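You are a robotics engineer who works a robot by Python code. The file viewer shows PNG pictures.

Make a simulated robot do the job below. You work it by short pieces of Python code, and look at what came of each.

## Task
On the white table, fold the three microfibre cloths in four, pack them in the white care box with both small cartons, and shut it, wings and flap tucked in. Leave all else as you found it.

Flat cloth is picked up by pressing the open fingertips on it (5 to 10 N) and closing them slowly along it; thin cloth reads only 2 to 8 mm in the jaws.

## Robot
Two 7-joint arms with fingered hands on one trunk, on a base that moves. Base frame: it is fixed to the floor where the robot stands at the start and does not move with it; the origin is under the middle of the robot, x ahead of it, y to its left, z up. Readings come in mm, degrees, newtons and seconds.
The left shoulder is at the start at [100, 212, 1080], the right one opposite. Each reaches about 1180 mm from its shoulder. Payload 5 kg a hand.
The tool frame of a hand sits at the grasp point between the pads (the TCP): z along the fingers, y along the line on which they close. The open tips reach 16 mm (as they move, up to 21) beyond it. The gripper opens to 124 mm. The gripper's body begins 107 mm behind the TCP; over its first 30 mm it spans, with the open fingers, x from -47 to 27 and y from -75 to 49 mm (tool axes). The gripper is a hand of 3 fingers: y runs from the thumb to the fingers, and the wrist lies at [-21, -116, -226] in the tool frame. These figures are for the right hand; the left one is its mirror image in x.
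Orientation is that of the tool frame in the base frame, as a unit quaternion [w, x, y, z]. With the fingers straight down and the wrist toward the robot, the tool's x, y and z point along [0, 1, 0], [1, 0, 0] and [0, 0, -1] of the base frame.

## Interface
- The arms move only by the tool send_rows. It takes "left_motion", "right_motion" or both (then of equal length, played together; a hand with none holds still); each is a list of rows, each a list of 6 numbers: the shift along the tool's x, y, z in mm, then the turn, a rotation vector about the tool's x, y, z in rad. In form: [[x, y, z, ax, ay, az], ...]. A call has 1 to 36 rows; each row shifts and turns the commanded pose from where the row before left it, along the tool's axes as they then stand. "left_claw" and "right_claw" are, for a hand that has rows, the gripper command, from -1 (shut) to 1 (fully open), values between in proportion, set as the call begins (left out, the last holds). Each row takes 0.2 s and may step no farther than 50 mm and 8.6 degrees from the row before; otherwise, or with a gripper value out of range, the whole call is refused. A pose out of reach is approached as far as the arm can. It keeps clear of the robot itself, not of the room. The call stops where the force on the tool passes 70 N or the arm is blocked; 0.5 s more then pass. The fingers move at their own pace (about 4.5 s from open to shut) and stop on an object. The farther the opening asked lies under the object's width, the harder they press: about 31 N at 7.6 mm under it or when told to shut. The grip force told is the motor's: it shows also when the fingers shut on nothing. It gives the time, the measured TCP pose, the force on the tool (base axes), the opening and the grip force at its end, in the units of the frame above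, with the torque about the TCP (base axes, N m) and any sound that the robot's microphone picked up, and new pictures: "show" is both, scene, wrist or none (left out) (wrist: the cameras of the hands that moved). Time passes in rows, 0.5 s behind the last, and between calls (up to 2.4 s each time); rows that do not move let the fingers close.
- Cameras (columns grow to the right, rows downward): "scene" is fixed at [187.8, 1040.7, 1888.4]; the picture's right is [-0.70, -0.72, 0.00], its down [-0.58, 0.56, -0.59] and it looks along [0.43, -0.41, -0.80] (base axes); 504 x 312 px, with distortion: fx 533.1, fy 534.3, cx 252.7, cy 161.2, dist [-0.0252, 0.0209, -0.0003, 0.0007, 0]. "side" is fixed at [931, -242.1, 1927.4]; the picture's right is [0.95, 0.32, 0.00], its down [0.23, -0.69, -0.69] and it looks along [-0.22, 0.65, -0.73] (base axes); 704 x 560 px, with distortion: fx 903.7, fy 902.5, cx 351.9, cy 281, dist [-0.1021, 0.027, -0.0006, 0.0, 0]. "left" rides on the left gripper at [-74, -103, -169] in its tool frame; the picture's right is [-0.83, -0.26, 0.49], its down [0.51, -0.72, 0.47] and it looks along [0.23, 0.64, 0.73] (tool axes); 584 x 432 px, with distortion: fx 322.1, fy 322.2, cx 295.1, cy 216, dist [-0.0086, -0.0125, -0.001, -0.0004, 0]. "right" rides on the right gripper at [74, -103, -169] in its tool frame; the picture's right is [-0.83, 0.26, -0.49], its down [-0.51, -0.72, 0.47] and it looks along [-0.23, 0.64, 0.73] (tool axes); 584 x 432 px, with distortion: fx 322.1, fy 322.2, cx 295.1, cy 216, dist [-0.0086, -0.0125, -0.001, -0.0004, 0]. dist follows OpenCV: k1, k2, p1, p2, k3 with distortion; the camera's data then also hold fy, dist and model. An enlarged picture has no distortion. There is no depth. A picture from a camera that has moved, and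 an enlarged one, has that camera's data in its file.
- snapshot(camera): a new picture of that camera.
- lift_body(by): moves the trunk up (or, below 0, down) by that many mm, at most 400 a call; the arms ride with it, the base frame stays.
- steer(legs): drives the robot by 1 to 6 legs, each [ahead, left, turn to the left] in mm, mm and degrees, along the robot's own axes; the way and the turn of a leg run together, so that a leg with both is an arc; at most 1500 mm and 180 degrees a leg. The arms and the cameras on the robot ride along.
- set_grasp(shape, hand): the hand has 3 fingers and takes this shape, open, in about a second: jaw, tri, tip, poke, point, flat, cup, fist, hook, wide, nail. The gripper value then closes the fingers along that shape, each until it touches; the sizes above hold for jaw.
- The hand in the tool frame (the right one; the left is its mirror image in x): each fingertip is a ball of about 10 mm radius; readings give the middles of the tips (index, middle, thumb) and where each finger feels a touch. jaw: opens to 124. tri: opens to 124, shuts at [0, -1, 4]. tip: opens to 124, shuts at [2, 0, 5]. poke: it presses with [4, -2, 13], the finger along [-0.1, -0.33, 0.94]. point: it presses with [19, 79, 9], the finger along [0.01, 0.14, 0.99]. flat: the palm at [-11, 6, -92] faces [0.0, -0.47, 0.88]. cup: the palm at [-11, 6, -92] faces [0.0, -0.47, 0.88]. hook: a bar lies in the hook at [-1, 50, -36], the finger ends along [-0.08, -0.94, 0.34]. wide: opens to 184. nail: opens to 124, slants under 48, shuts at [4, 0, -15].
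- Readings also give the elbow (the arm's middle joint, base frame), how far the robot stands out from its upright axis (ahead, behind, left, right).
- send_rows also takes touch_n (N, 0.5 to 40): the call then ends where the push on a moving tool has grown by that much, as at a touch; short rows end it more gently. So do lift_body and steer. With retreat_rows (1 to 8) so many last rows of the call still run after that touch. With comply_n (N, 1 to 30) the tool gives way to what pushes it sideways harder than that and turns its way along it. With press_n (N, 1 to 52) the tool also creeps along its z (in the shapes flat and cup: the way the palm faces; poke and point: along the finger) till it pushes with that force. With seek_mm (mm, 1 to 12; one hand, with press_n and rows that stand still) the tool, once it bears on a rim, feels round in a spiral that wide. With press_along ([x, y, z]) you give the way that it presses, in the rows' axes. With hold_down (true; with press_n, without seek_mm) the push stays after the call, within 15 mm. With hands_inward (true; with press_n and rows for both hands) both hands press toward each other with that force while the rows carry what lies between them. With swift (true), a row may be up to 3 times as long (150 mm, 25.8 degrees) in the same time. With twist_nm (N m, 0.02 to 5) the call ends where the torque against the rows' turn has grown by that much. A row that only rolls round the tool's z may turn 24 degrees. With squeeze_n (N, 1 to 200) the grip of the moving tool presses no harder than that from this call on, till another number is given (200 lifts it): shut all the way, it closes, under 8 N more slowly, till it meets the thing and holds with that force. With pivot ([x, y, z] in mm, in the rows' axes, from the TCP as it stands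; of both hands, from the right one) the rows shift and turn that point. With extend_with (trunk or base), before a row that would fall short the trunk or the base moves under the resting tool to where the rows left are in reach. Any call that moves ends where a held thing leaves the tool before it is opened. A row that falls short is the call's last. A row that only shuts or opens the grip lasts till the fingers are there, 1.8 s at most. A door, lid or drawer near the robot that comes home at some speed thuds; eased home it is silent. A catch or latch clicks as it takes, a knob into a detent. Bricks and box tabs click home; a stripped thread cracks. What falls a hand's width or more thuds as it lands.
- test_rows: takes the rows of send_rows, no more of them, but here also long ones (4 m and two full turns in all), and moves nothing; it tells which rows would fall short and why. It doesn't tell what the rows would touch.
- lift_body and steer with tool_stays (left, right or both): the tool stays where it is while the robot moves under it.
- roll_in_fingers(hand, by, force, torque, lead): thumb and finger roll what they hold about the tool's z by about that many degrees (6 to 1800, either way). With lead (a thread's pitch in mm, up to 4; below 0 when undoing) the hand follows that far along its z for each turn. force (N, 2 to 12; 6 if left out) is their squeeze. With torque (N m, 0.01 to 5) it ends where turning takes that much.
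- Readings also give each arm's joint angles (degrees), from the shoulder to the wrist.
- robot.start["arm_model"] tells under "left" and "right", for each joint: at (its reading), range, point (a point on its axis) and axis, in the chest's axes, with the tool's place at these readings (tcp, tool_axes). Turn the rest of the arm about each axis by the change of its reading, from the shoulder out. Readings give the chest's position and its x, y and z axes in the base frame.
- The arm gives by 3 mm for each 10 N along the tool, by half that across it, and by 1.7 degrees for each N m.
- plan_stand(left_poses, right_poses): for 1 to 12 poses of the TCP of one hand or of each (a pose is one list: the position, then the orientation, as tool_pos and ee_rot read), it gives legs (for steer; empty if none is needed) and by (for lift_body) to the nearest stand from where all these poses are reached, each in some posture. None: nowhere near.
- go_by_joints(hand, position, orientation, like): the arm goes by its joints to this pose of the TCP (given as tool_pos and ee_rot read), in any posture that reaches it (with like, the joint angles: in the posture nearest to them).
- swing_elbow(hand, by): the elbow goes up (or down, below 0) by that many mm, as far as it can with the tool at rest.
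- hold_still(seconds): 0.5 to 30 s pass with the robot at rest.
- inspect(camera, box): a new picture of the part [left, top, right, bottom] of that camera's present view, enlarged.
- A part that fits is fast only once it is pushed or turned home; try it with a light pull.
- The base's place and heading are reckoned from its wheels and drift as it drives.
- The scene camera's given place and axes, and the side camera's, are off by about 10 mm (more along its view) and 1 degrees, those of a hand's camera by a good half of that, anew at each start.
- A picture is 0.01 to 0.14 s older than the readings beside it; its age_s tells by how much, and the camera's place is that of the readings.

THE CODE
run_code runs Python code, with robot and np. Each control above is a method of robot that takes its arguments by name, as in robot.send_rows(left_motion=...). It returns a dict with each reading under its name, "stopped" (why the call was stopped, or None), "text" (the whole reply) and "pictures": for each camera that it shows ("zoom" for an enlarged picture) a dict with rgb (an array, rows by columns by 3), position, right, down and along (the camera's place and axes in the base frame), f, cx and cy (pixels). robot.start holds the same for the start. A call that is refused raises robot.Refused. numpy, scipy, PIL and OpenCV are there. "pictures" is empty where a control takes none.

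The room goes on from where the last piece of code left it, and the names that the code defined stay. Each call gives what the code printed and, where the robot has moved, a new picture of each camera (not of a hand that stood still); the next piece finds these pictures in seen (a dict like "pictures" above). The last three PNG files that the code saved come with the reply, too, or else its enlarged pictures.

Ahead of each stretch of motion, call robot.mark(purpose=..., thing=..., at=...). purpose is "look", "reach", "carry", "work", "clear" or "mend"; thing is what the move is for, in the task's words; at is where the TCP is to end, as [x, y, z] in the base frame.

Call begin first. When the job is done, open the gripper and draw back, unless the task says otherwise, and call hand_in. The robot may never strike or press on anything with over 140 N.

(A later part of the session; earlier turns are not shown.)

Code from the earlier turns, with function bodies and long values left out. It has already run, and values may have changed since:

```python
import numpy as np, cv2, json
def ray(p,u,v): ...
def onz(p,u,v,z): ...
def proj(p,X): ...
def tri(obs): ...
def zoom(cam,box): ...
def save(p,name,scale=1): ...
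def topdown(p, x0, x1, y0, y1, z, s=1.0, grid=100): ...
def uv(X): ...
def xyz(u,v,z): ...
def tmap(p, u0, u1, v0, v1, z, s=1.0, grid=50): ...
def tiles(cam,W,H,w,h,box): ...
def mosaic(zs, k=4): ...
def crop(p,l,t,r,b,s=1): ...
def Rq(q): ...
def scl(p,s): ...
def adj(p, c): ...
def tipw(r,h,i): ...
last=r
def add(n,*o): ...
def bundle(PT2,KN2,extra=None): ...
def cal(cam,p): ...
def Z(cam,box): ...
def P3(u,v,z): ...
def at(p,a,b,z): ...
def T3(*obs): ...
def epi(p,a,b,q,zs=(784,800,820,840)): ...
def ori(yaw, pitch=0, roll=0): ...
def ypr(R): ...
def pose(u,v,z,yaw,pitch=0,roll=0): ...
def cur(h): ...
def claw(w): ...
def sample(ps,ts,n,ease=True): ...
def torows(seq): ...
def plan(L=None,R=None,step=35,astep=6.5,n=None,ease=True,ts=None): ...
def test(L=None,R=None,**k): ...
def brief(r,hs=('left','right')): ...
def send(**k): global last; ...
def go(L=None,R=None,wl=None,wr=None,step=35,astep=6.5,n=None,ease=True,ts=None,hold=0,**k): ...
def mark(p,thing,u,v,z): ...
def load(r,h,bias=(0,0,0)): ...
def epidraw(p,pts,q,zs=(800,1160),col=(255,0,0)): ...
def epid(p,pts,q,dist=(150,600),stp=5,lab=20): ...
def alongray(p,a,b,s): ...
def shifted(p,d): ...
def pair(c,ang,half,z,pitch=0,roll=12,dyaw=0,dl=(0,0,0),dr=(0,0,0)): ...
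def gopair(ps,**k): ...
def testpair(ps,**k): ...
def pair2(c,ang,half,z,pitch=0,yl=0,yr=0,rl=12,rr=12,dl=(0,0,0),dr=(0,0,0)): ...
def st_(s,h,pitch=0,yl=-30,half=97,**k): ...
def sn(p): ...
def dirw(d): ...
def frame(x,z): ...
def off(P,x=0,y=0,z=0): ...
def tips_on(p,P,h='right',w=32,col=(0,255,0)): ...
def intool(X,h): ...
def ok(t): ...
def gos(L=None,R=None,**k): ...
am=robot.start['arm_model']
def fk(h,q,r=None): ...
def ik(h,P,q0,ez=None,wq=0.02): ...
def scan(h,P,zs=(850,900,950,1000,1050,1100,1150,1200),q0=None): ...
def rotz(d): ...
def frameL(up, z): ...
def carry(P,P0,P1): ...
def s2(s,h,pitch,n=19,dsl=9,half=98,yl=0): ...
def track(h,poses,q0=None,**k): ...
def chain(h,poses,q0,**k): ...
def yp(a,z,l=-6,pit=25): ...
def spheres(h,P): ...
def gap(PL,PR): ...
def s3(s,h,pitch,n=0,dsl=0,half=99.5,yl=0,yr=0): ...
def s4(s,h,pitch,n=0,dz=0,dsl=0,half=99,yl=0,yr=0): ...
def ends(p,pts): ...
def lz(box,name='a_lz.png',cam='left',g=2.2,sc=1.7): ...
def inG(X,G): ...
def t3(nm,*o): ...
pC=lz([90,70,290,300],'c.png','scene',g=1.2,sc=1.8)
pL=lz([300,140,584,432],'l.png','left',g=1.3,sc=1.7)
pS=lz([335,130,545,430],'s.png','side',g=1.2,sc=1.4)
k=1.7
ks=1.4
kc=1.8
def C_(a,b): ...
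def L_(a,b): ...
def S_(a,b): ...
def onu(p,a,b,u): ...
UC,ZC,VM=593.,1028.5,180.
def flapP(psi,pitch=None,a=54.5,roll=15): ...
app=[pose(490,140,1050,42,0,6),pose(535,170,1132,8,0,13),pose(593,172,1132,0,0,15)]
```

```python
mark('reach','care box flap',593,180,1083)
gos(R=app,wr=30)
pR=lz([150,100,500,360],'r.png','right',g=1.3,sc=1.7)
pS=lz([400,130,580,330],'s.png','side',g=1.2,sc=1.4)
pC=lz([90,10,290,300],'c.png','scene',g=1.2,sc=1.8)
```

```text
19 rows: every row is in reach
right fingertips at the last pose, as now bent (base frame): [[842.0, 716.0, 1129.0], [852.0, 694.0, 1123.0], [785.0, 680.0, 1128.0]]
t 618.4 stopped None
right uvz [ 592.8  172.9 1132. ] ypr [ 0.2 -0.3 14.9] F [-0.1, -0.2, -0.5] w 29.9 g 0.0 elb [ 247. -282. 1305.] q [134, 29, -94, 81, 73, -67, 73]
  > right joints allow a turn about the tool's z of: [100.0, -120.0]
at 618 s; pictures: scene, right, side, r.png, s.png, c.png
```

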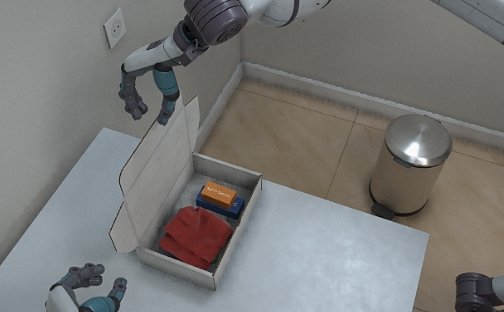

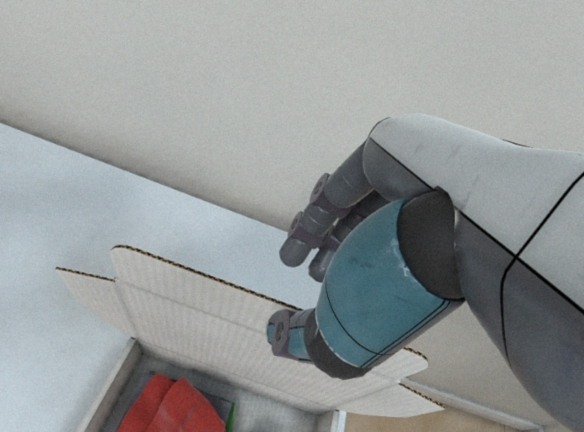

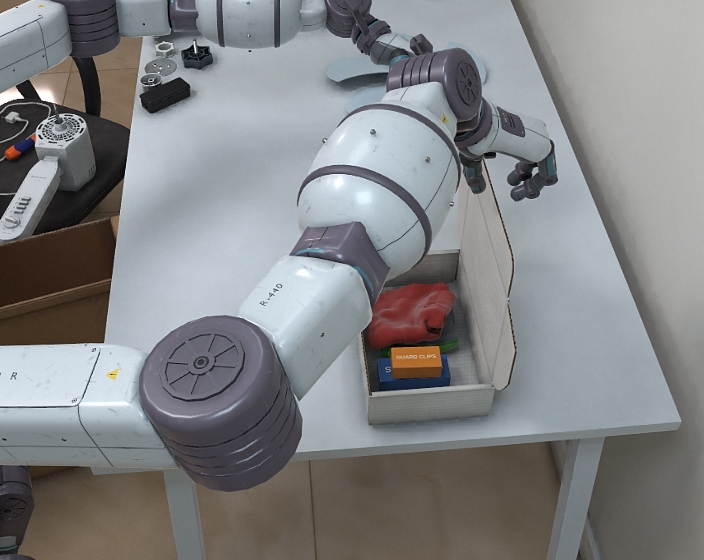

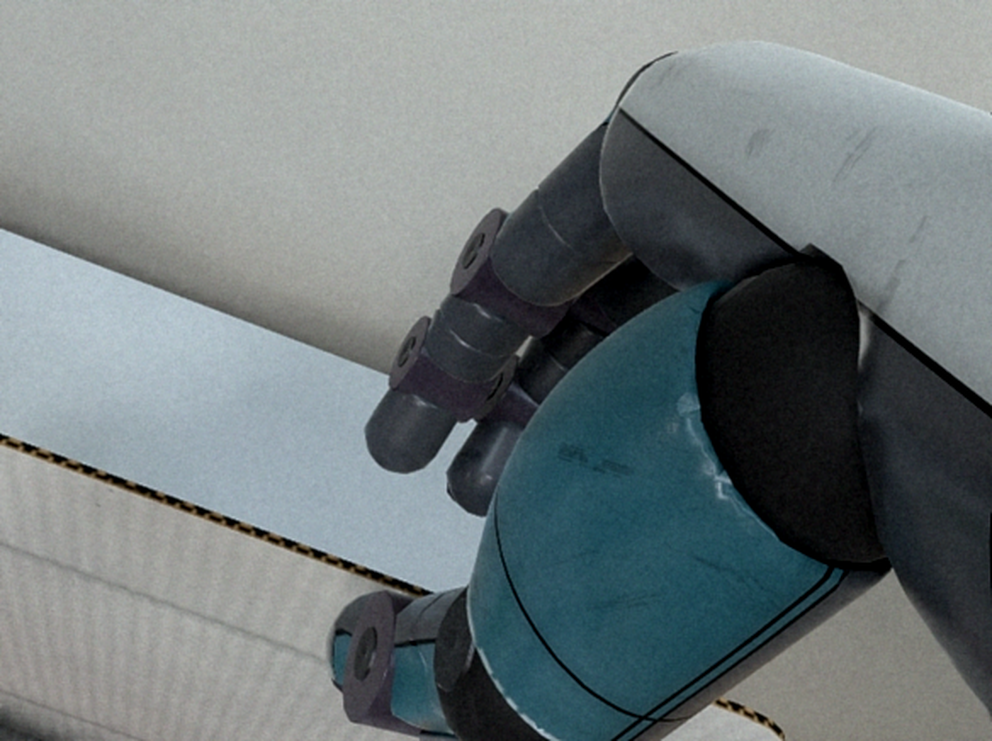

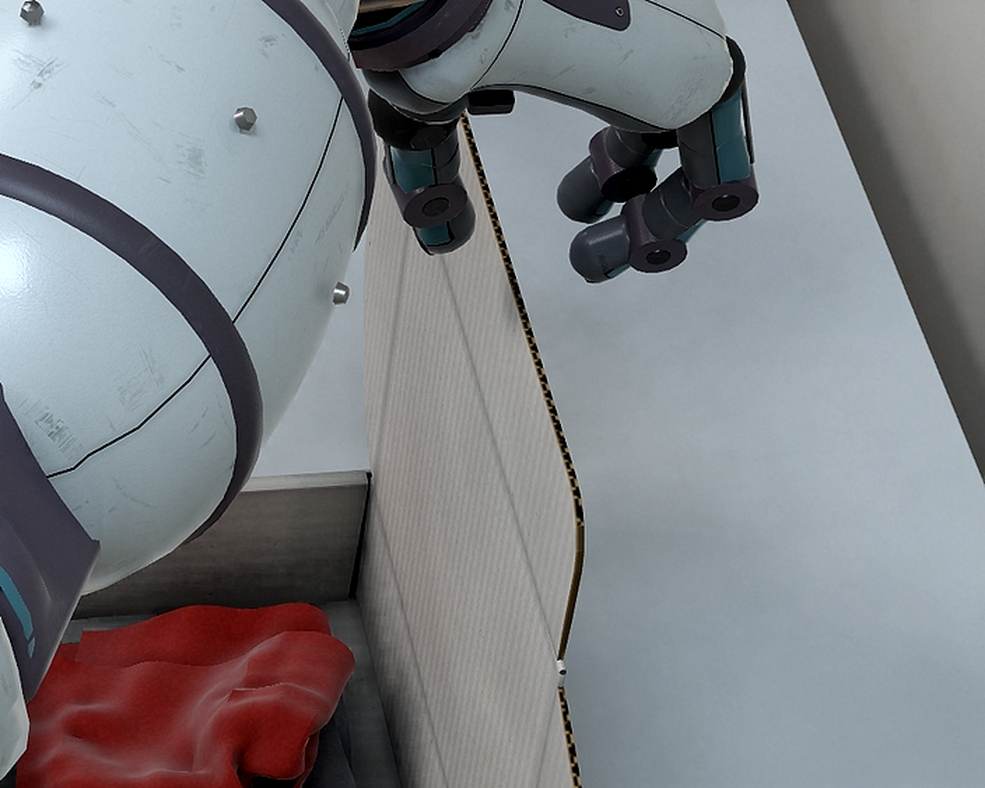

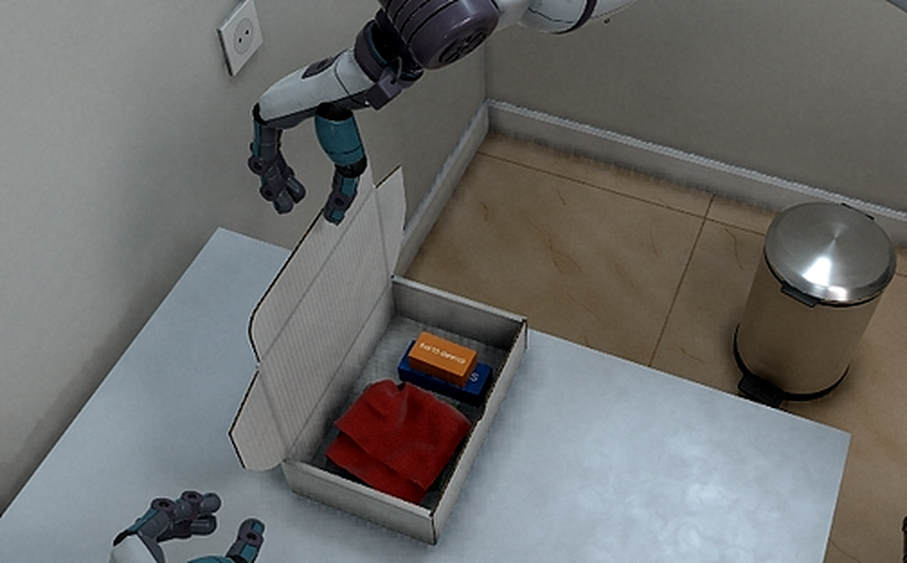

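```python
print('flap edge in right cam',onu(pR,200/k,508/k,593),at(pR,200/k,508/k,1098),at(pR,20/k,443/k,1098))
pS=lz([355,265,505,425],'s.png','side',g=1.2,sc=1.4)
pC=lz([125,145,275,295],'c.png','scene',g=1.3,sc=1.8)
```

```text
flap edge in right cam [ 593.   224.1 1099.2] [ 593.6  224.2 1098. ] [ 593.6  271.3 1098. ]
at 618 s; pictures: s.png, c.png
```

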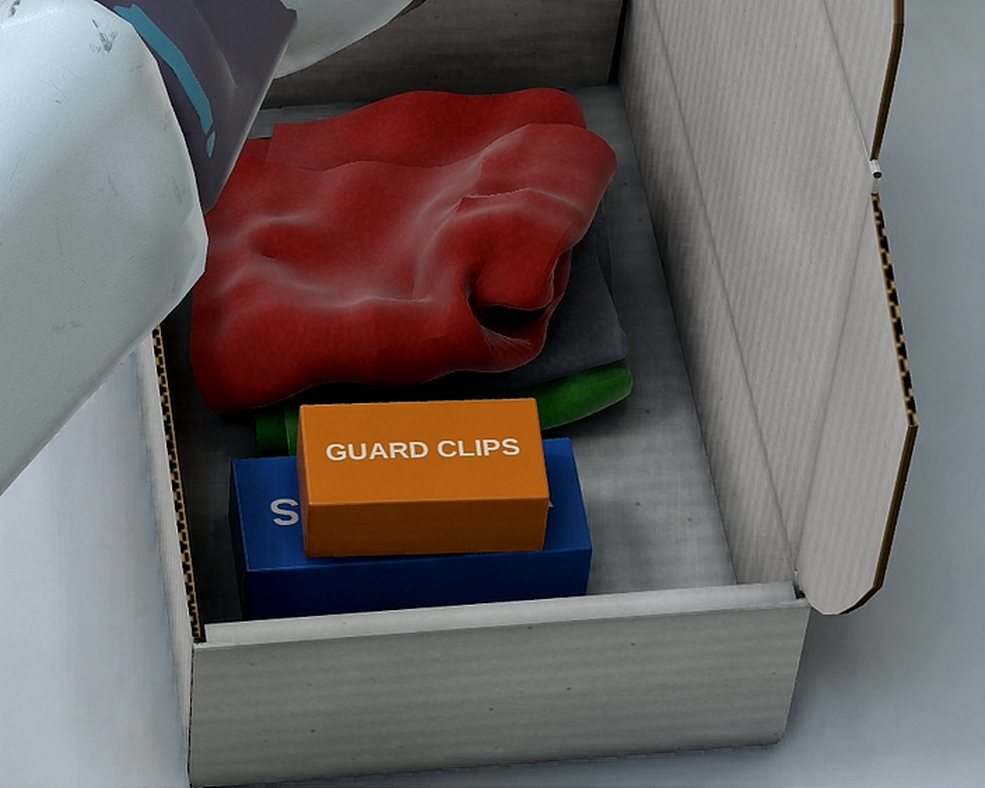

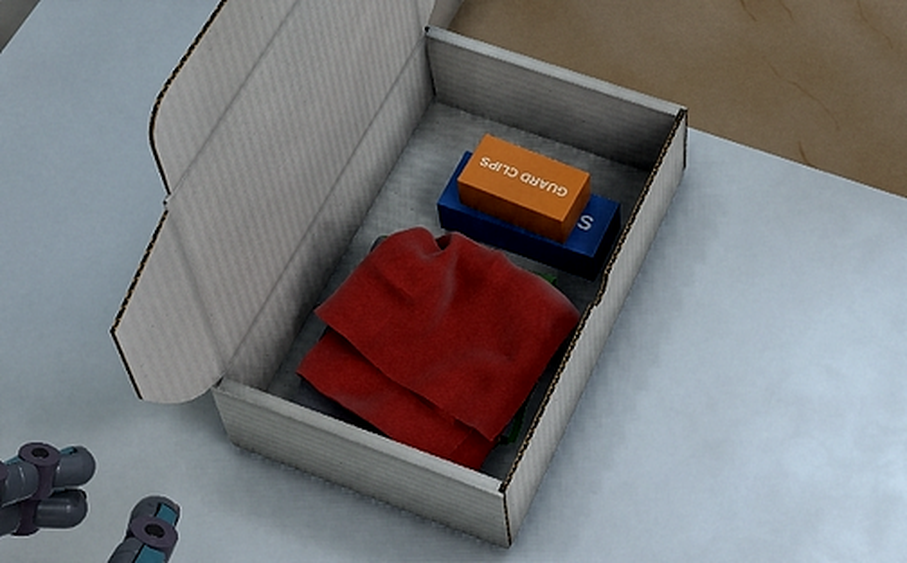

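```python
print('orange top',T3(C_(562,220),S_(300,405)),T3(C_(458,177),S_(537,398)),T3(C_(590,175),S_(306,504)),T3(C_(487,136),S_(549,497)))
print('red corner far',T3(C_(314,313),S_(612,150)),T3(C_(297,372),S_(572,95)))
print('red front',at(pS,192/ks,350/ks,830),at(pC,578/kc,316/kc,830),at(pC,578/kc,316/kc,820),at(pS,192/ks,350/ks,820))
print('rim FR',T3(C_(684,108),S_(192,644)),'rim BR',T3(C_(427,29),S_(797,598)))
print('inner right wall',at(pS,207/ks,625/ks,857),at(pS,790/ks,583/ks,857),'outer',at(pS,195/ks,650/ks,857),at(pS,808/ks,604/ks,857))
print('left wall',at(pC,500/kc,492/kc,857),at(pC,503/kc,481/kc,857),at(pC,216/kc,390/kc,857),at(pC,224/kc,380/kc,857))
```

```text
orange top (array([455. , 135.4, 843.3]), [0.3, 0.3]) (array([528.4, 130.9, 844.2]), [0.2, 0.2]) (array([452.3,  97.4, 842.3]), [0.2, 0.2]) (array([526. ,  93.9, 841.7]), [0.7, 0.7])
red corner far (array([572.4, 244.9, 829.6]), [0.3, 0.3]) (array([566.1, 280.1, 819.6]), [0.3, 0.3])
red front [424.8 171.1 830. ] [422.8 187.3 830. ] [425.3 182.1 820. ] [425.8 179.3 820. ]
rim FR (array([411.6,  37.4, 857.9]), [1.1, 1.1]) rim BR (array([591.8,  39.7, 856.1]), [0.6, 0.6])
inner right wall [415.7  44.3 857. ] [590.   44.5 857. ] outer [411.3  35.6 857. ] [593.8  36.4 857. ]
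left wall [412.5 320.7 857. ] [413.7 314.1 857. ] [589.8 323.9 857. ] [588.8 316.5 857. ]
at 618 s; pictures: none, as the robot has not moved
```

```python
mark('reach','care box flap',593,180,1083)
gos(R=[flapP(0)],step=16,wr=20)
r=send(right_motion=[[0.]*6]*5,right_claw=claw(1.2))
print(r['right_fingertips'],r.get('right_touch'))
pR=lz([150,150,450,400],'r.png','right',g=1.3,sc=1.7)
pS=lz([400,130,580,330],'s.png','side',g=1.2,sc=1.4)
```

```text
5 rows: every row is in reach
right fingertips at the last pose, as now bent (base frame): [[832.0, 718.0, 1080.0], [843.0, 697.0, 1074.0], [790.0, 690.0, 1079.0]]
t 619.7 stopped None
right uvz [ 594.   179.8 1082.2] ypr [-0.1  0.3 15. ] F [0.1, -0.3, -0.6] w 18.0 g 0.1 elb [ 252. -281. 1283.] q [131, 29, -96, 82, 69, -64, 76]
  > right joints allow a turn about the tool's z of: [110.0, -130.0]
t 621.7 stopped None
right uvz [ 594.   179.8 1082.4] ypr [-0.1  0.3 15. ] F [-0.2, -0.1, -0.6] w 0.0 g 6.3 elb [ 252. -281. 1283.] q [131, 29, -96, 82, 69, -64, 76]
  > left_mean force: [-0.06, -1.04, -0.78]
  > right_mean force: [0.0, -0.13, -0.35]
  > right_touch: [[9.4, 1.0, 5.4], [-16.2, 1.2, 3.1], [0.0, -2.3, 4.1]]
  > right joints allow a turn about the tool's z of: [110.0, -130.0]
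[[9.1, 8.1, 5.5], [-16.5, 10.1, 4.0], [-0.4, -10.1, 4.3]] [[9.4, 1.0, 5.4], [-16.2, 1.2, 3.1], [0.0, -2.3, 4.1]]
at 622 s; pictures: scene, right, side, r.png, s.png
```

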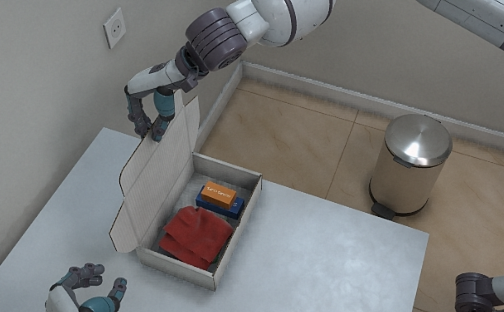

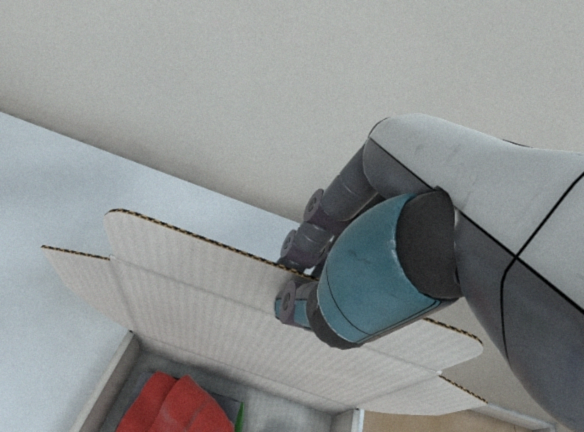

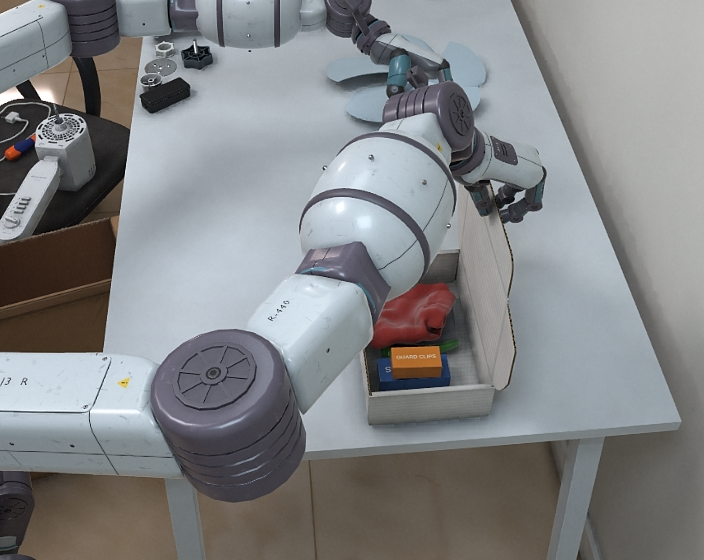

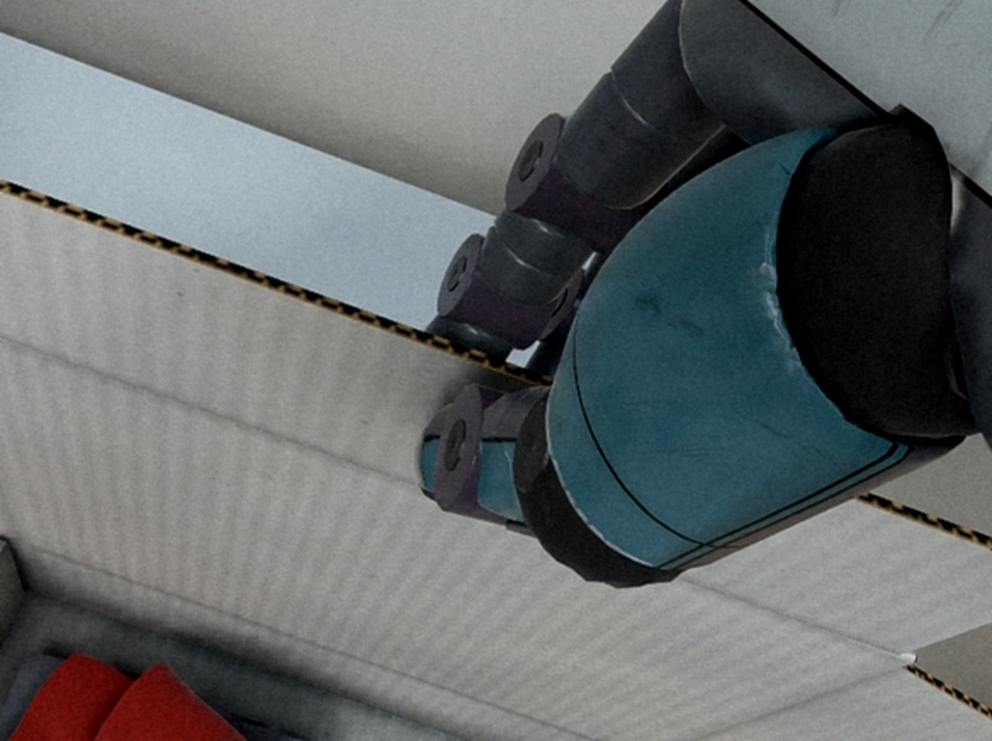

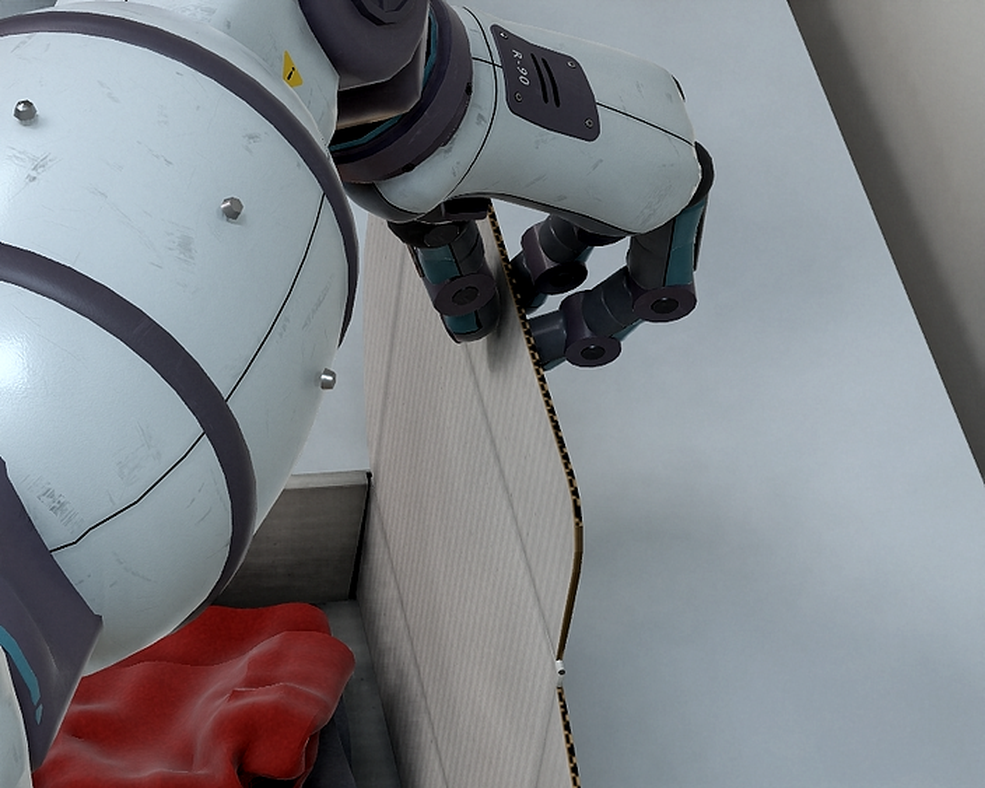

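```python
mark('work','care box flap',539,180,1038)
gos(R=[flapP(p) for p in (10,20,30,40)],astep=5.5)
print(last['right_fingertips'],last.get('right_touch'),last['right_ft_torque'])
pR=lz([0,0,584,432],'r.png','right',g=1.2,sc=1.7)
pS=lz([335,130,545,430],'s.png','side',g=1.2,sc=1.4)
pL=lz([300,140,584,432],'l.png','left',g=1.3,sc=1.7)
```

```text
10 rows: every row is in reach
right fingertips at the last pose, as now bent (base frame): [[784.0, 697.0, 1074.0], [799.0, 677.0, 1071.0], [776.0, 684.0, 1061.0]]
t 624.1 stopped None
right uvz [ 555.3  179.6 1076.3] ypr [-0.1 40.3 15.4] F [0.2, -2.2, 6.8] w 0.9 g 6.1 elb [ 243. -327. 1243.] q [126, 35, -103, 108, 11, -69, 109]
  > right_touch: [[9.7, 5.1, 1.8], [-15.4, 2.6, 1.2], [-0.4, -2.2, 6.4]]
  > right joints allow a turn about the tool's z of: [100.0, -360.0]
[[9.0, 10.9, 5.3], [-16.5, 10.1, 4.0], [0.2, -9.1, 2.8]] [[9.7, 5.1, 1.8], [-15.4, 2.6, 1.2], [-0.4, -2.2, 6.4]] [0.02, 0.08, -0.02]
at 624 s; pictures: scene, right, side, r.png, s.png, l.png
```

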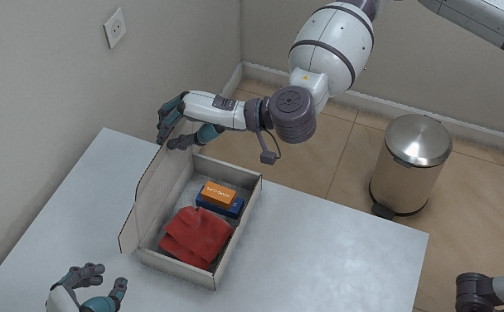

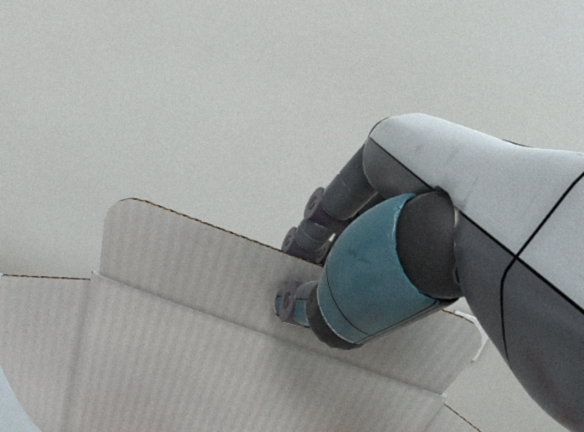

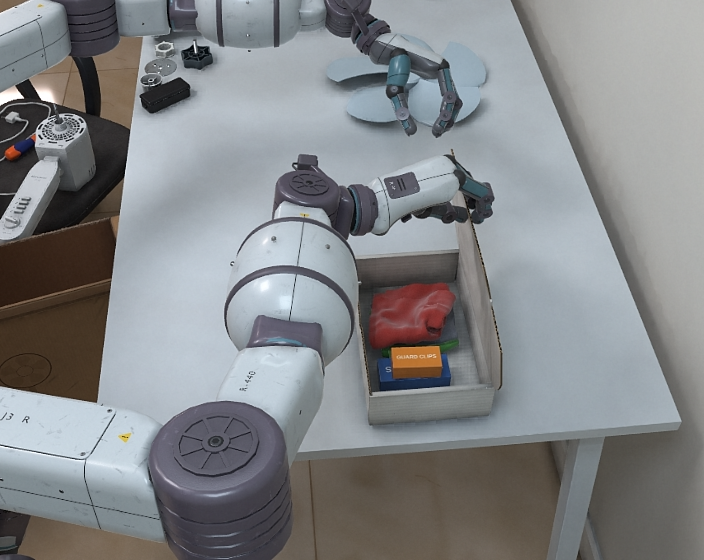

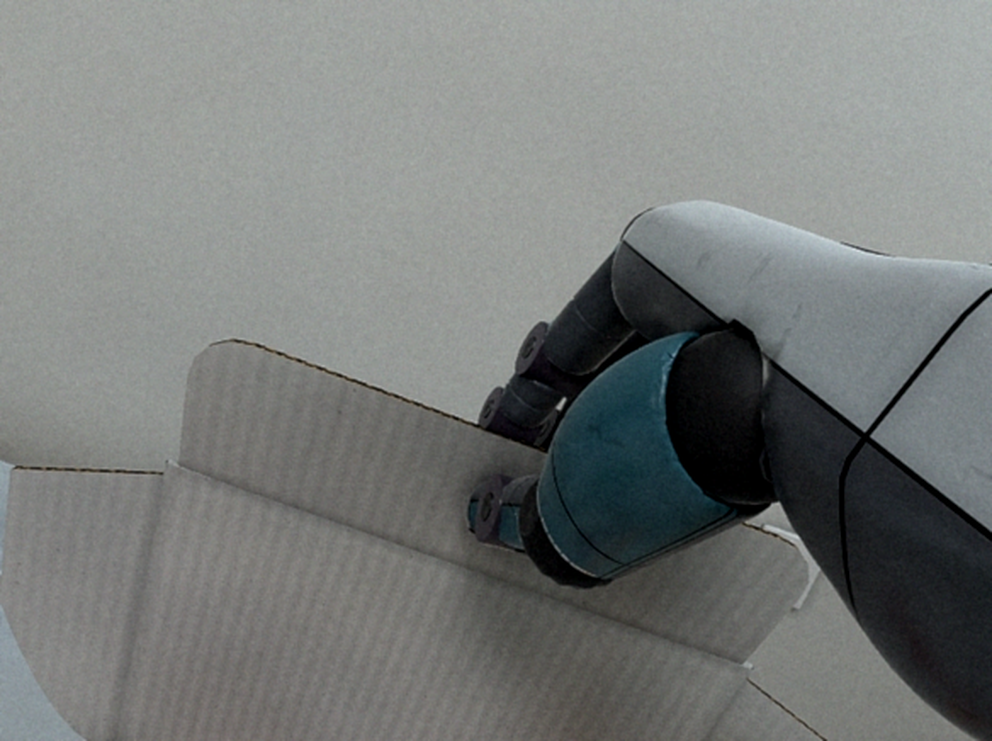

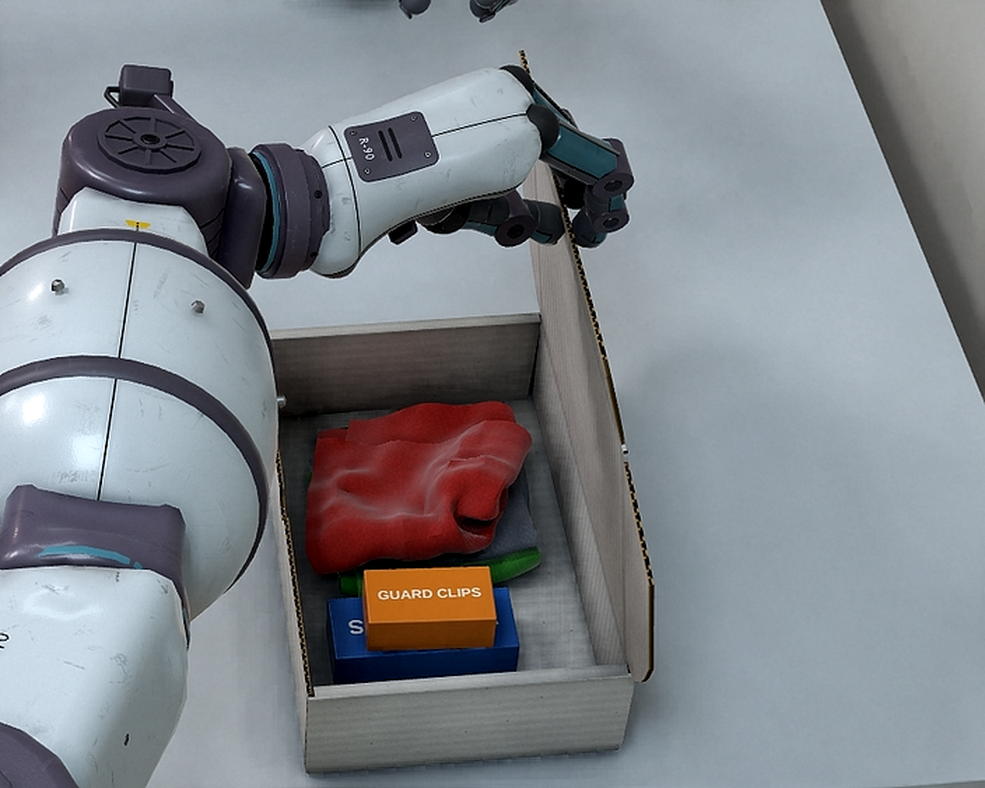

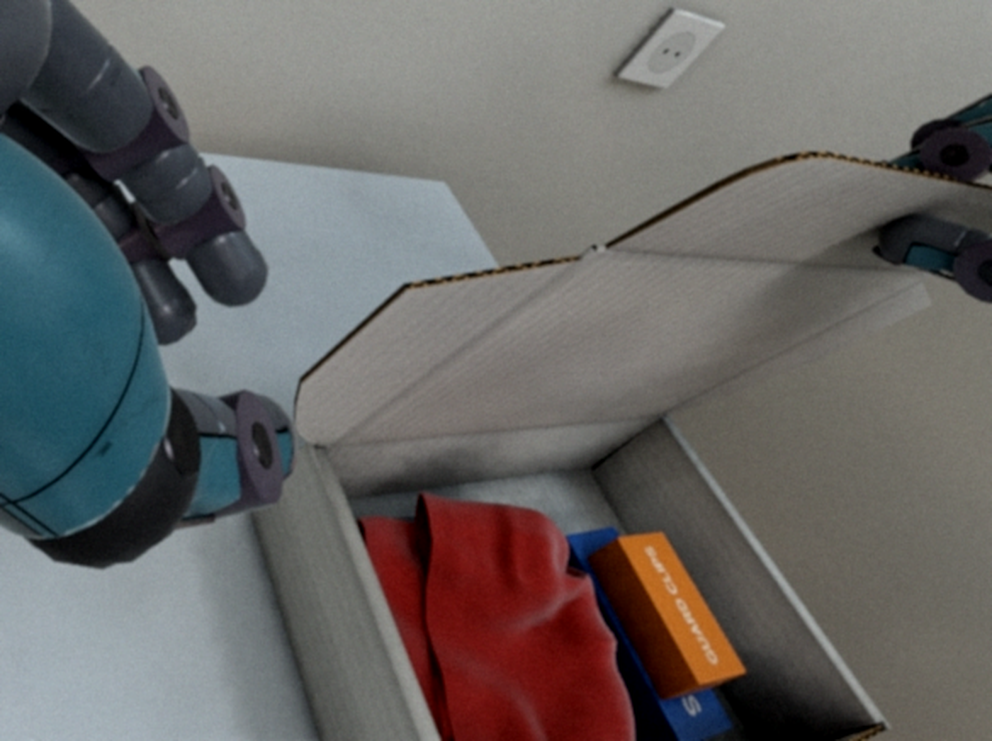

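```python
pC=lz([90,70,290,300],'c.png','scene',g=1.2,sc=1.8)
pS2=lz([430,130,540,400],'s.png','side',g=1.2,sc=1.4)
def onv(p,a,b,v):
    A=at(p,a,b,800);B=at(p,a,b,1100);t=(v-A[1])/(B[1]-A[1]);return (A+t*(B-A)).round(1)
def ons(p,a,b,c,rad):
    # point on the ray at distance rad (in the u-z plane) from the line (u,z)=c ; both solutions
    A=at(p,a,b,800);B=at(p,a,b,1100);d=B-A;o=A[[0,2]]-np.array(c);dd=d[[0,2]]
    ts=np.roots([dd@dd,2*o@dd,o@o-rad*rad]);return [(A+t.real*d).round(1) for t in ts]
print('R crease end',onv(pS,625/ks,448/ks,50),'R wing corner',onv(pS,651/ks,582/ks,-13.8),'flap L',onv(pS,523/ks,52/ks,290))
```

```text
R crease end [ 570.7   50.  1034.7] R wing corner [ 574.6  -13.8 1005.9] flap L [ 553.2  290.  1097.9]
at 624 s; pictures: c.png, s.png
```

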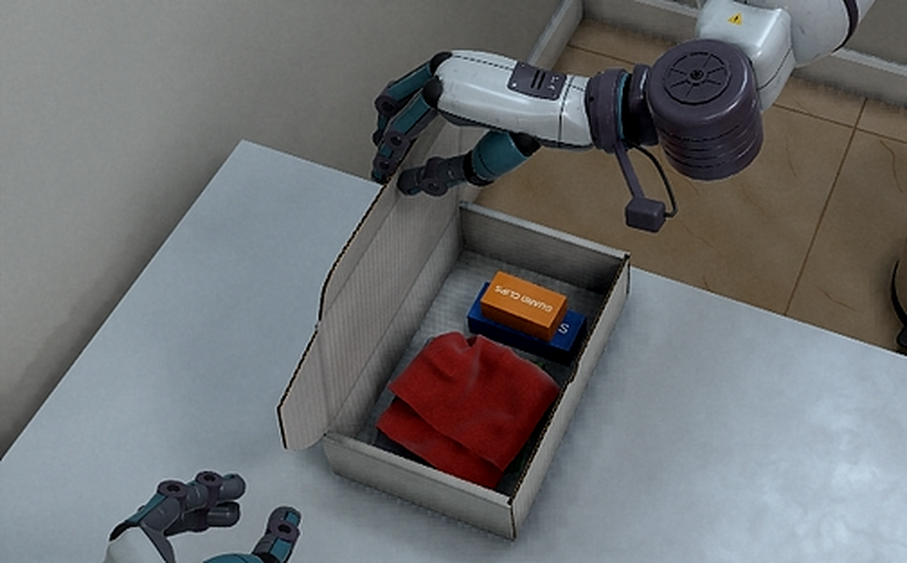

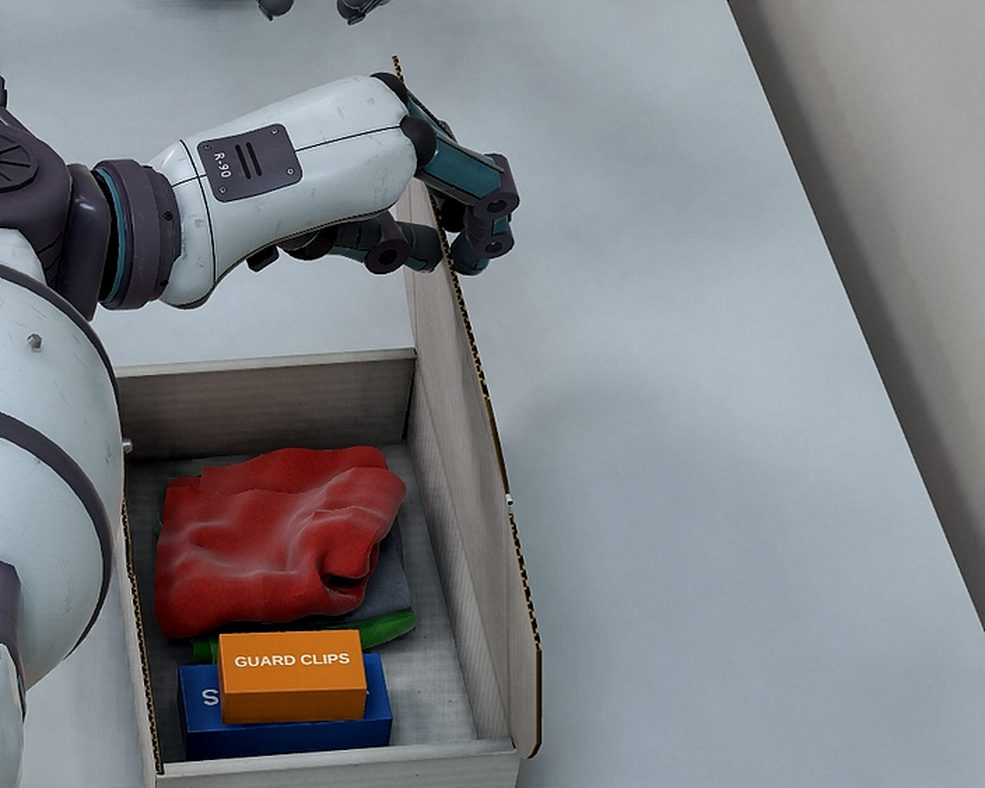

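```python
mark('work','care box flap',539,180,1038)
gos(R=[flapP(48,50,52),flapP(60,62,52)],astep=4.5,wr=0,squeeze_n=11)
print(last['right_fingertips'],last.get('right_touch'),last['right_ft_torque'])
pR=lz([0,0,584,432],'r.png','right',g=1.2,sc=1.7)
pS=lz([335,130,545,430],'s.png','side',g=1.2,sc=1.4)
pL=lz([300,140,584,432],'l.png','left',g=1.3,sc=1.7)
```

```text
7 rows: every row is in reach
right fingertips at the last pose, as now bent (base frame): [[778.0, 695.0, 1057.0], [791.0, 674.0, 1054.0], [772.0, 683.0, 1039.0]]
t 625.8 stopped None
right uvz [ 546.9  179.6 1057.1] ypr [-0.3 62.3 15.7] F [-1.2, -3.7, 12.9] w 0.3 g 10.7 elb [ 248. -316. 1191.] q [120, 33, -109, 108, -21, -79, 118]
  > right_touch: [[9.9, 7.0, 4.6], [-15.6, 6.3, 4.2], [0.9, 4.1, 3.1]]
  > right joints allow a turn about the tool's z of: [100.0, -330.0]
[[10.5, 13.5, 5.8], [-14.9, 12.4, 5.6], [1.4, -3.9, 2.2]] [[9.9, 7.0, 4.6], [-15.6, 6.3, 4.2], [0.9, 4.1, 3.1]] [0.04, -0.09, -0.05]
at 626 s; pictures: scene, right, side, r.png, s.png, l.png
```

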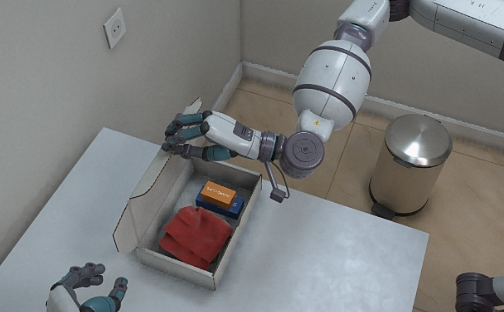

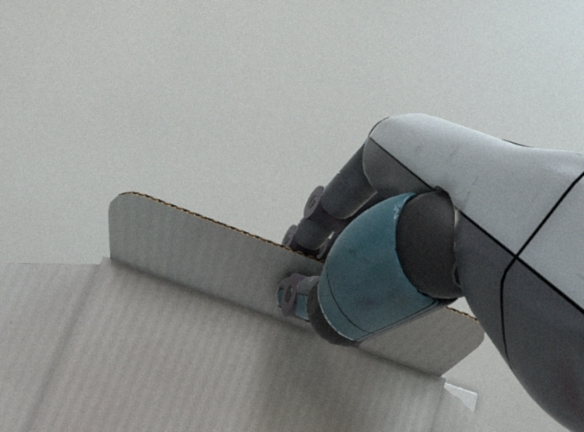

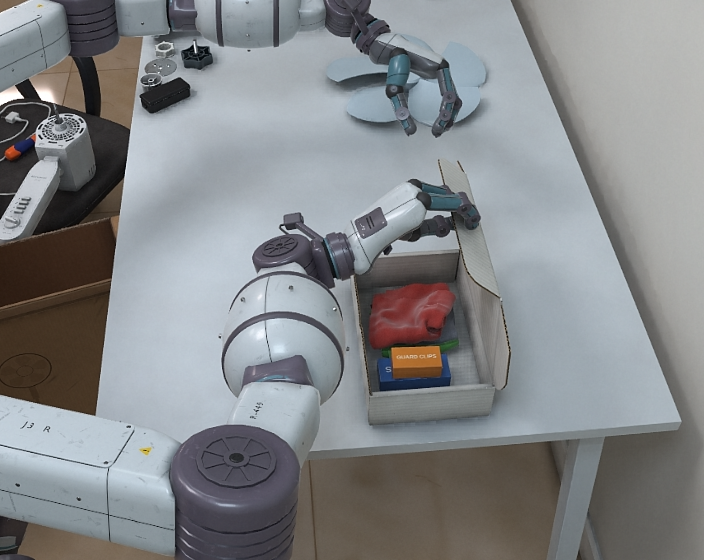

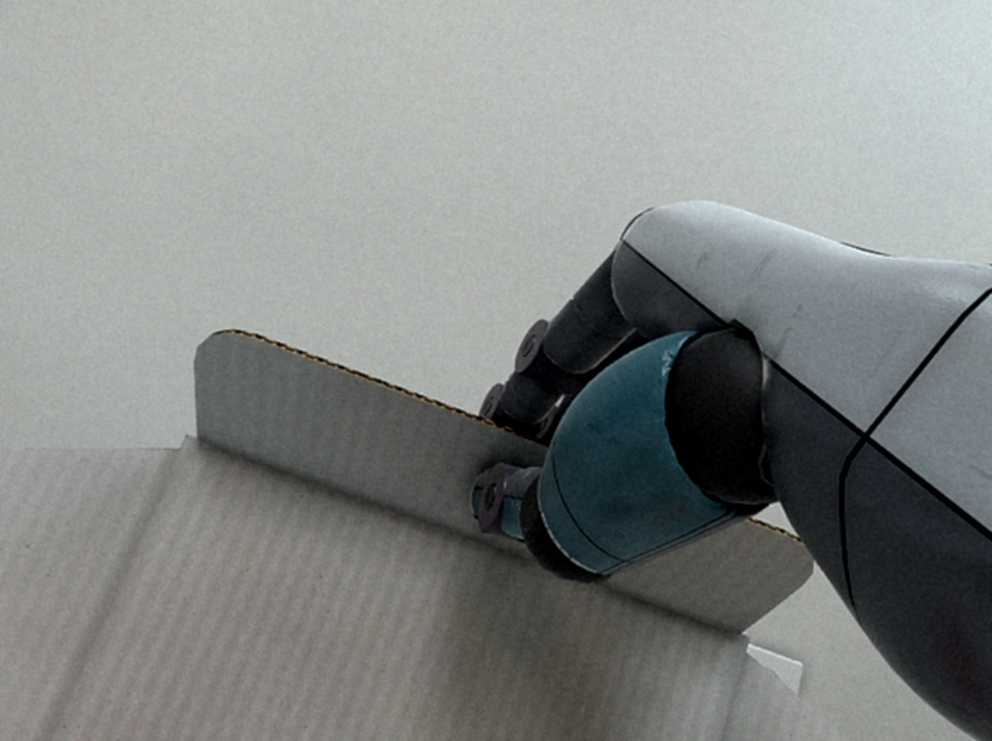

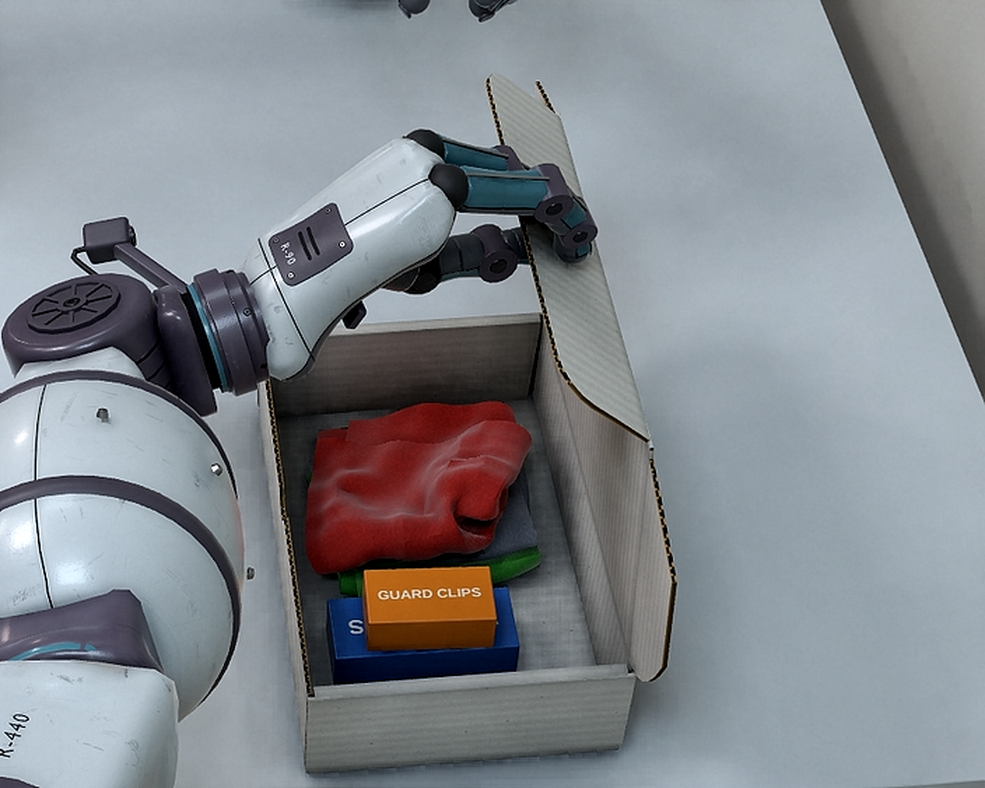

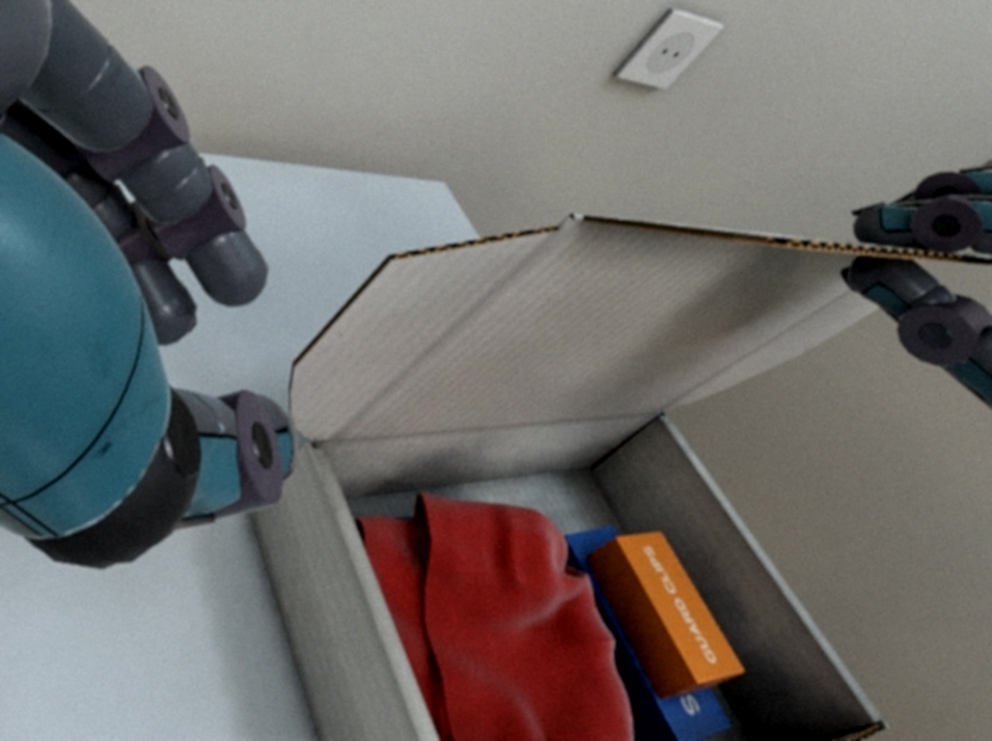

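```python
cR=onv(pS,650/ks,443/ks,50);print('R crease end',cR,'R wing corner',onv(pS,674/ks,580/ks,-13.8))
e=onv(pS,582/ks,397/ks,52);print('flap side edge pt',e,'abs angle',np.degrees(np.arctan2(cR[0]-e[0],e[2]-cR[2])))
print(ons(pS,540/ks,290/ks,cR[[0,2]],69))
```

```text
R crease end [ 583.1   50.  1037.3] R wing corner [ 586.1  -13.8 1006.2]
flap side edge pt [ 545.1   52.  1072.6] abs angle 47.109532004949905
[array([ 533.8,  115.2, 1085.6]), array([564.1, 230.3, 971. ])]
at 626 s; pictures: none, as the robot has not moved
```

```python
mark('work','care box flap',542,180,1022)
gos(R=[pose(543,180,1040,0,74,15),pose(542,180,1022,0,84,15)],astep=4.5,step=8)
print(last['right_fingertips'],last.get('right_touch'),last['right_ft_torque'])
pR=lz([0,0,584,432],'r.png','right',g=1.2,sc=1.7)
pS=lz([335,130,545,430],'s.png','side',g=1.2,sc=1.4)
pL=lz([300,140,584,432],'l.png','left',g=1.3,sc=1.7)
```

```text
7 rows: every row is in reach
right fingertips at the last pose, as now bent (base frame): [[769.0, 692.0, 1026.0], [785.0, 673.0, 1025.0], [770.0, 682.0, 1009.0]]
t 627.6 stopped None
right uvz [ 542.3  180.1 1019.4] ypr [ 2.4 84.3 12.4] F [-1.1, -1.4, 9.9] w 0.0 g 11.4 elb [ 253. -282. 1135.] q [113, 29, -116, 99, -48, -90, 124]
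  > right_touch: [[7.6, 4.9, 8.0], [-15.6, 7.3, 8.5], [1.2, -1.2, -2.4]]
  > right joints allow a turn about the tool's z of: [170.0, -320.0]
[[9.0, 12.5, 5.5], [-14.8, 14.6, 6.1], [-0.4, -8.2, 3.1]] [[7.6, 4.9, 8.0], [-15.6, 7.3, 8.5], [1.2, -1.2, -2.4]] [0.03, -0.2, -0.12]
at 628 s; pictures: scene, right, side, r.png, s.png, l.png
```

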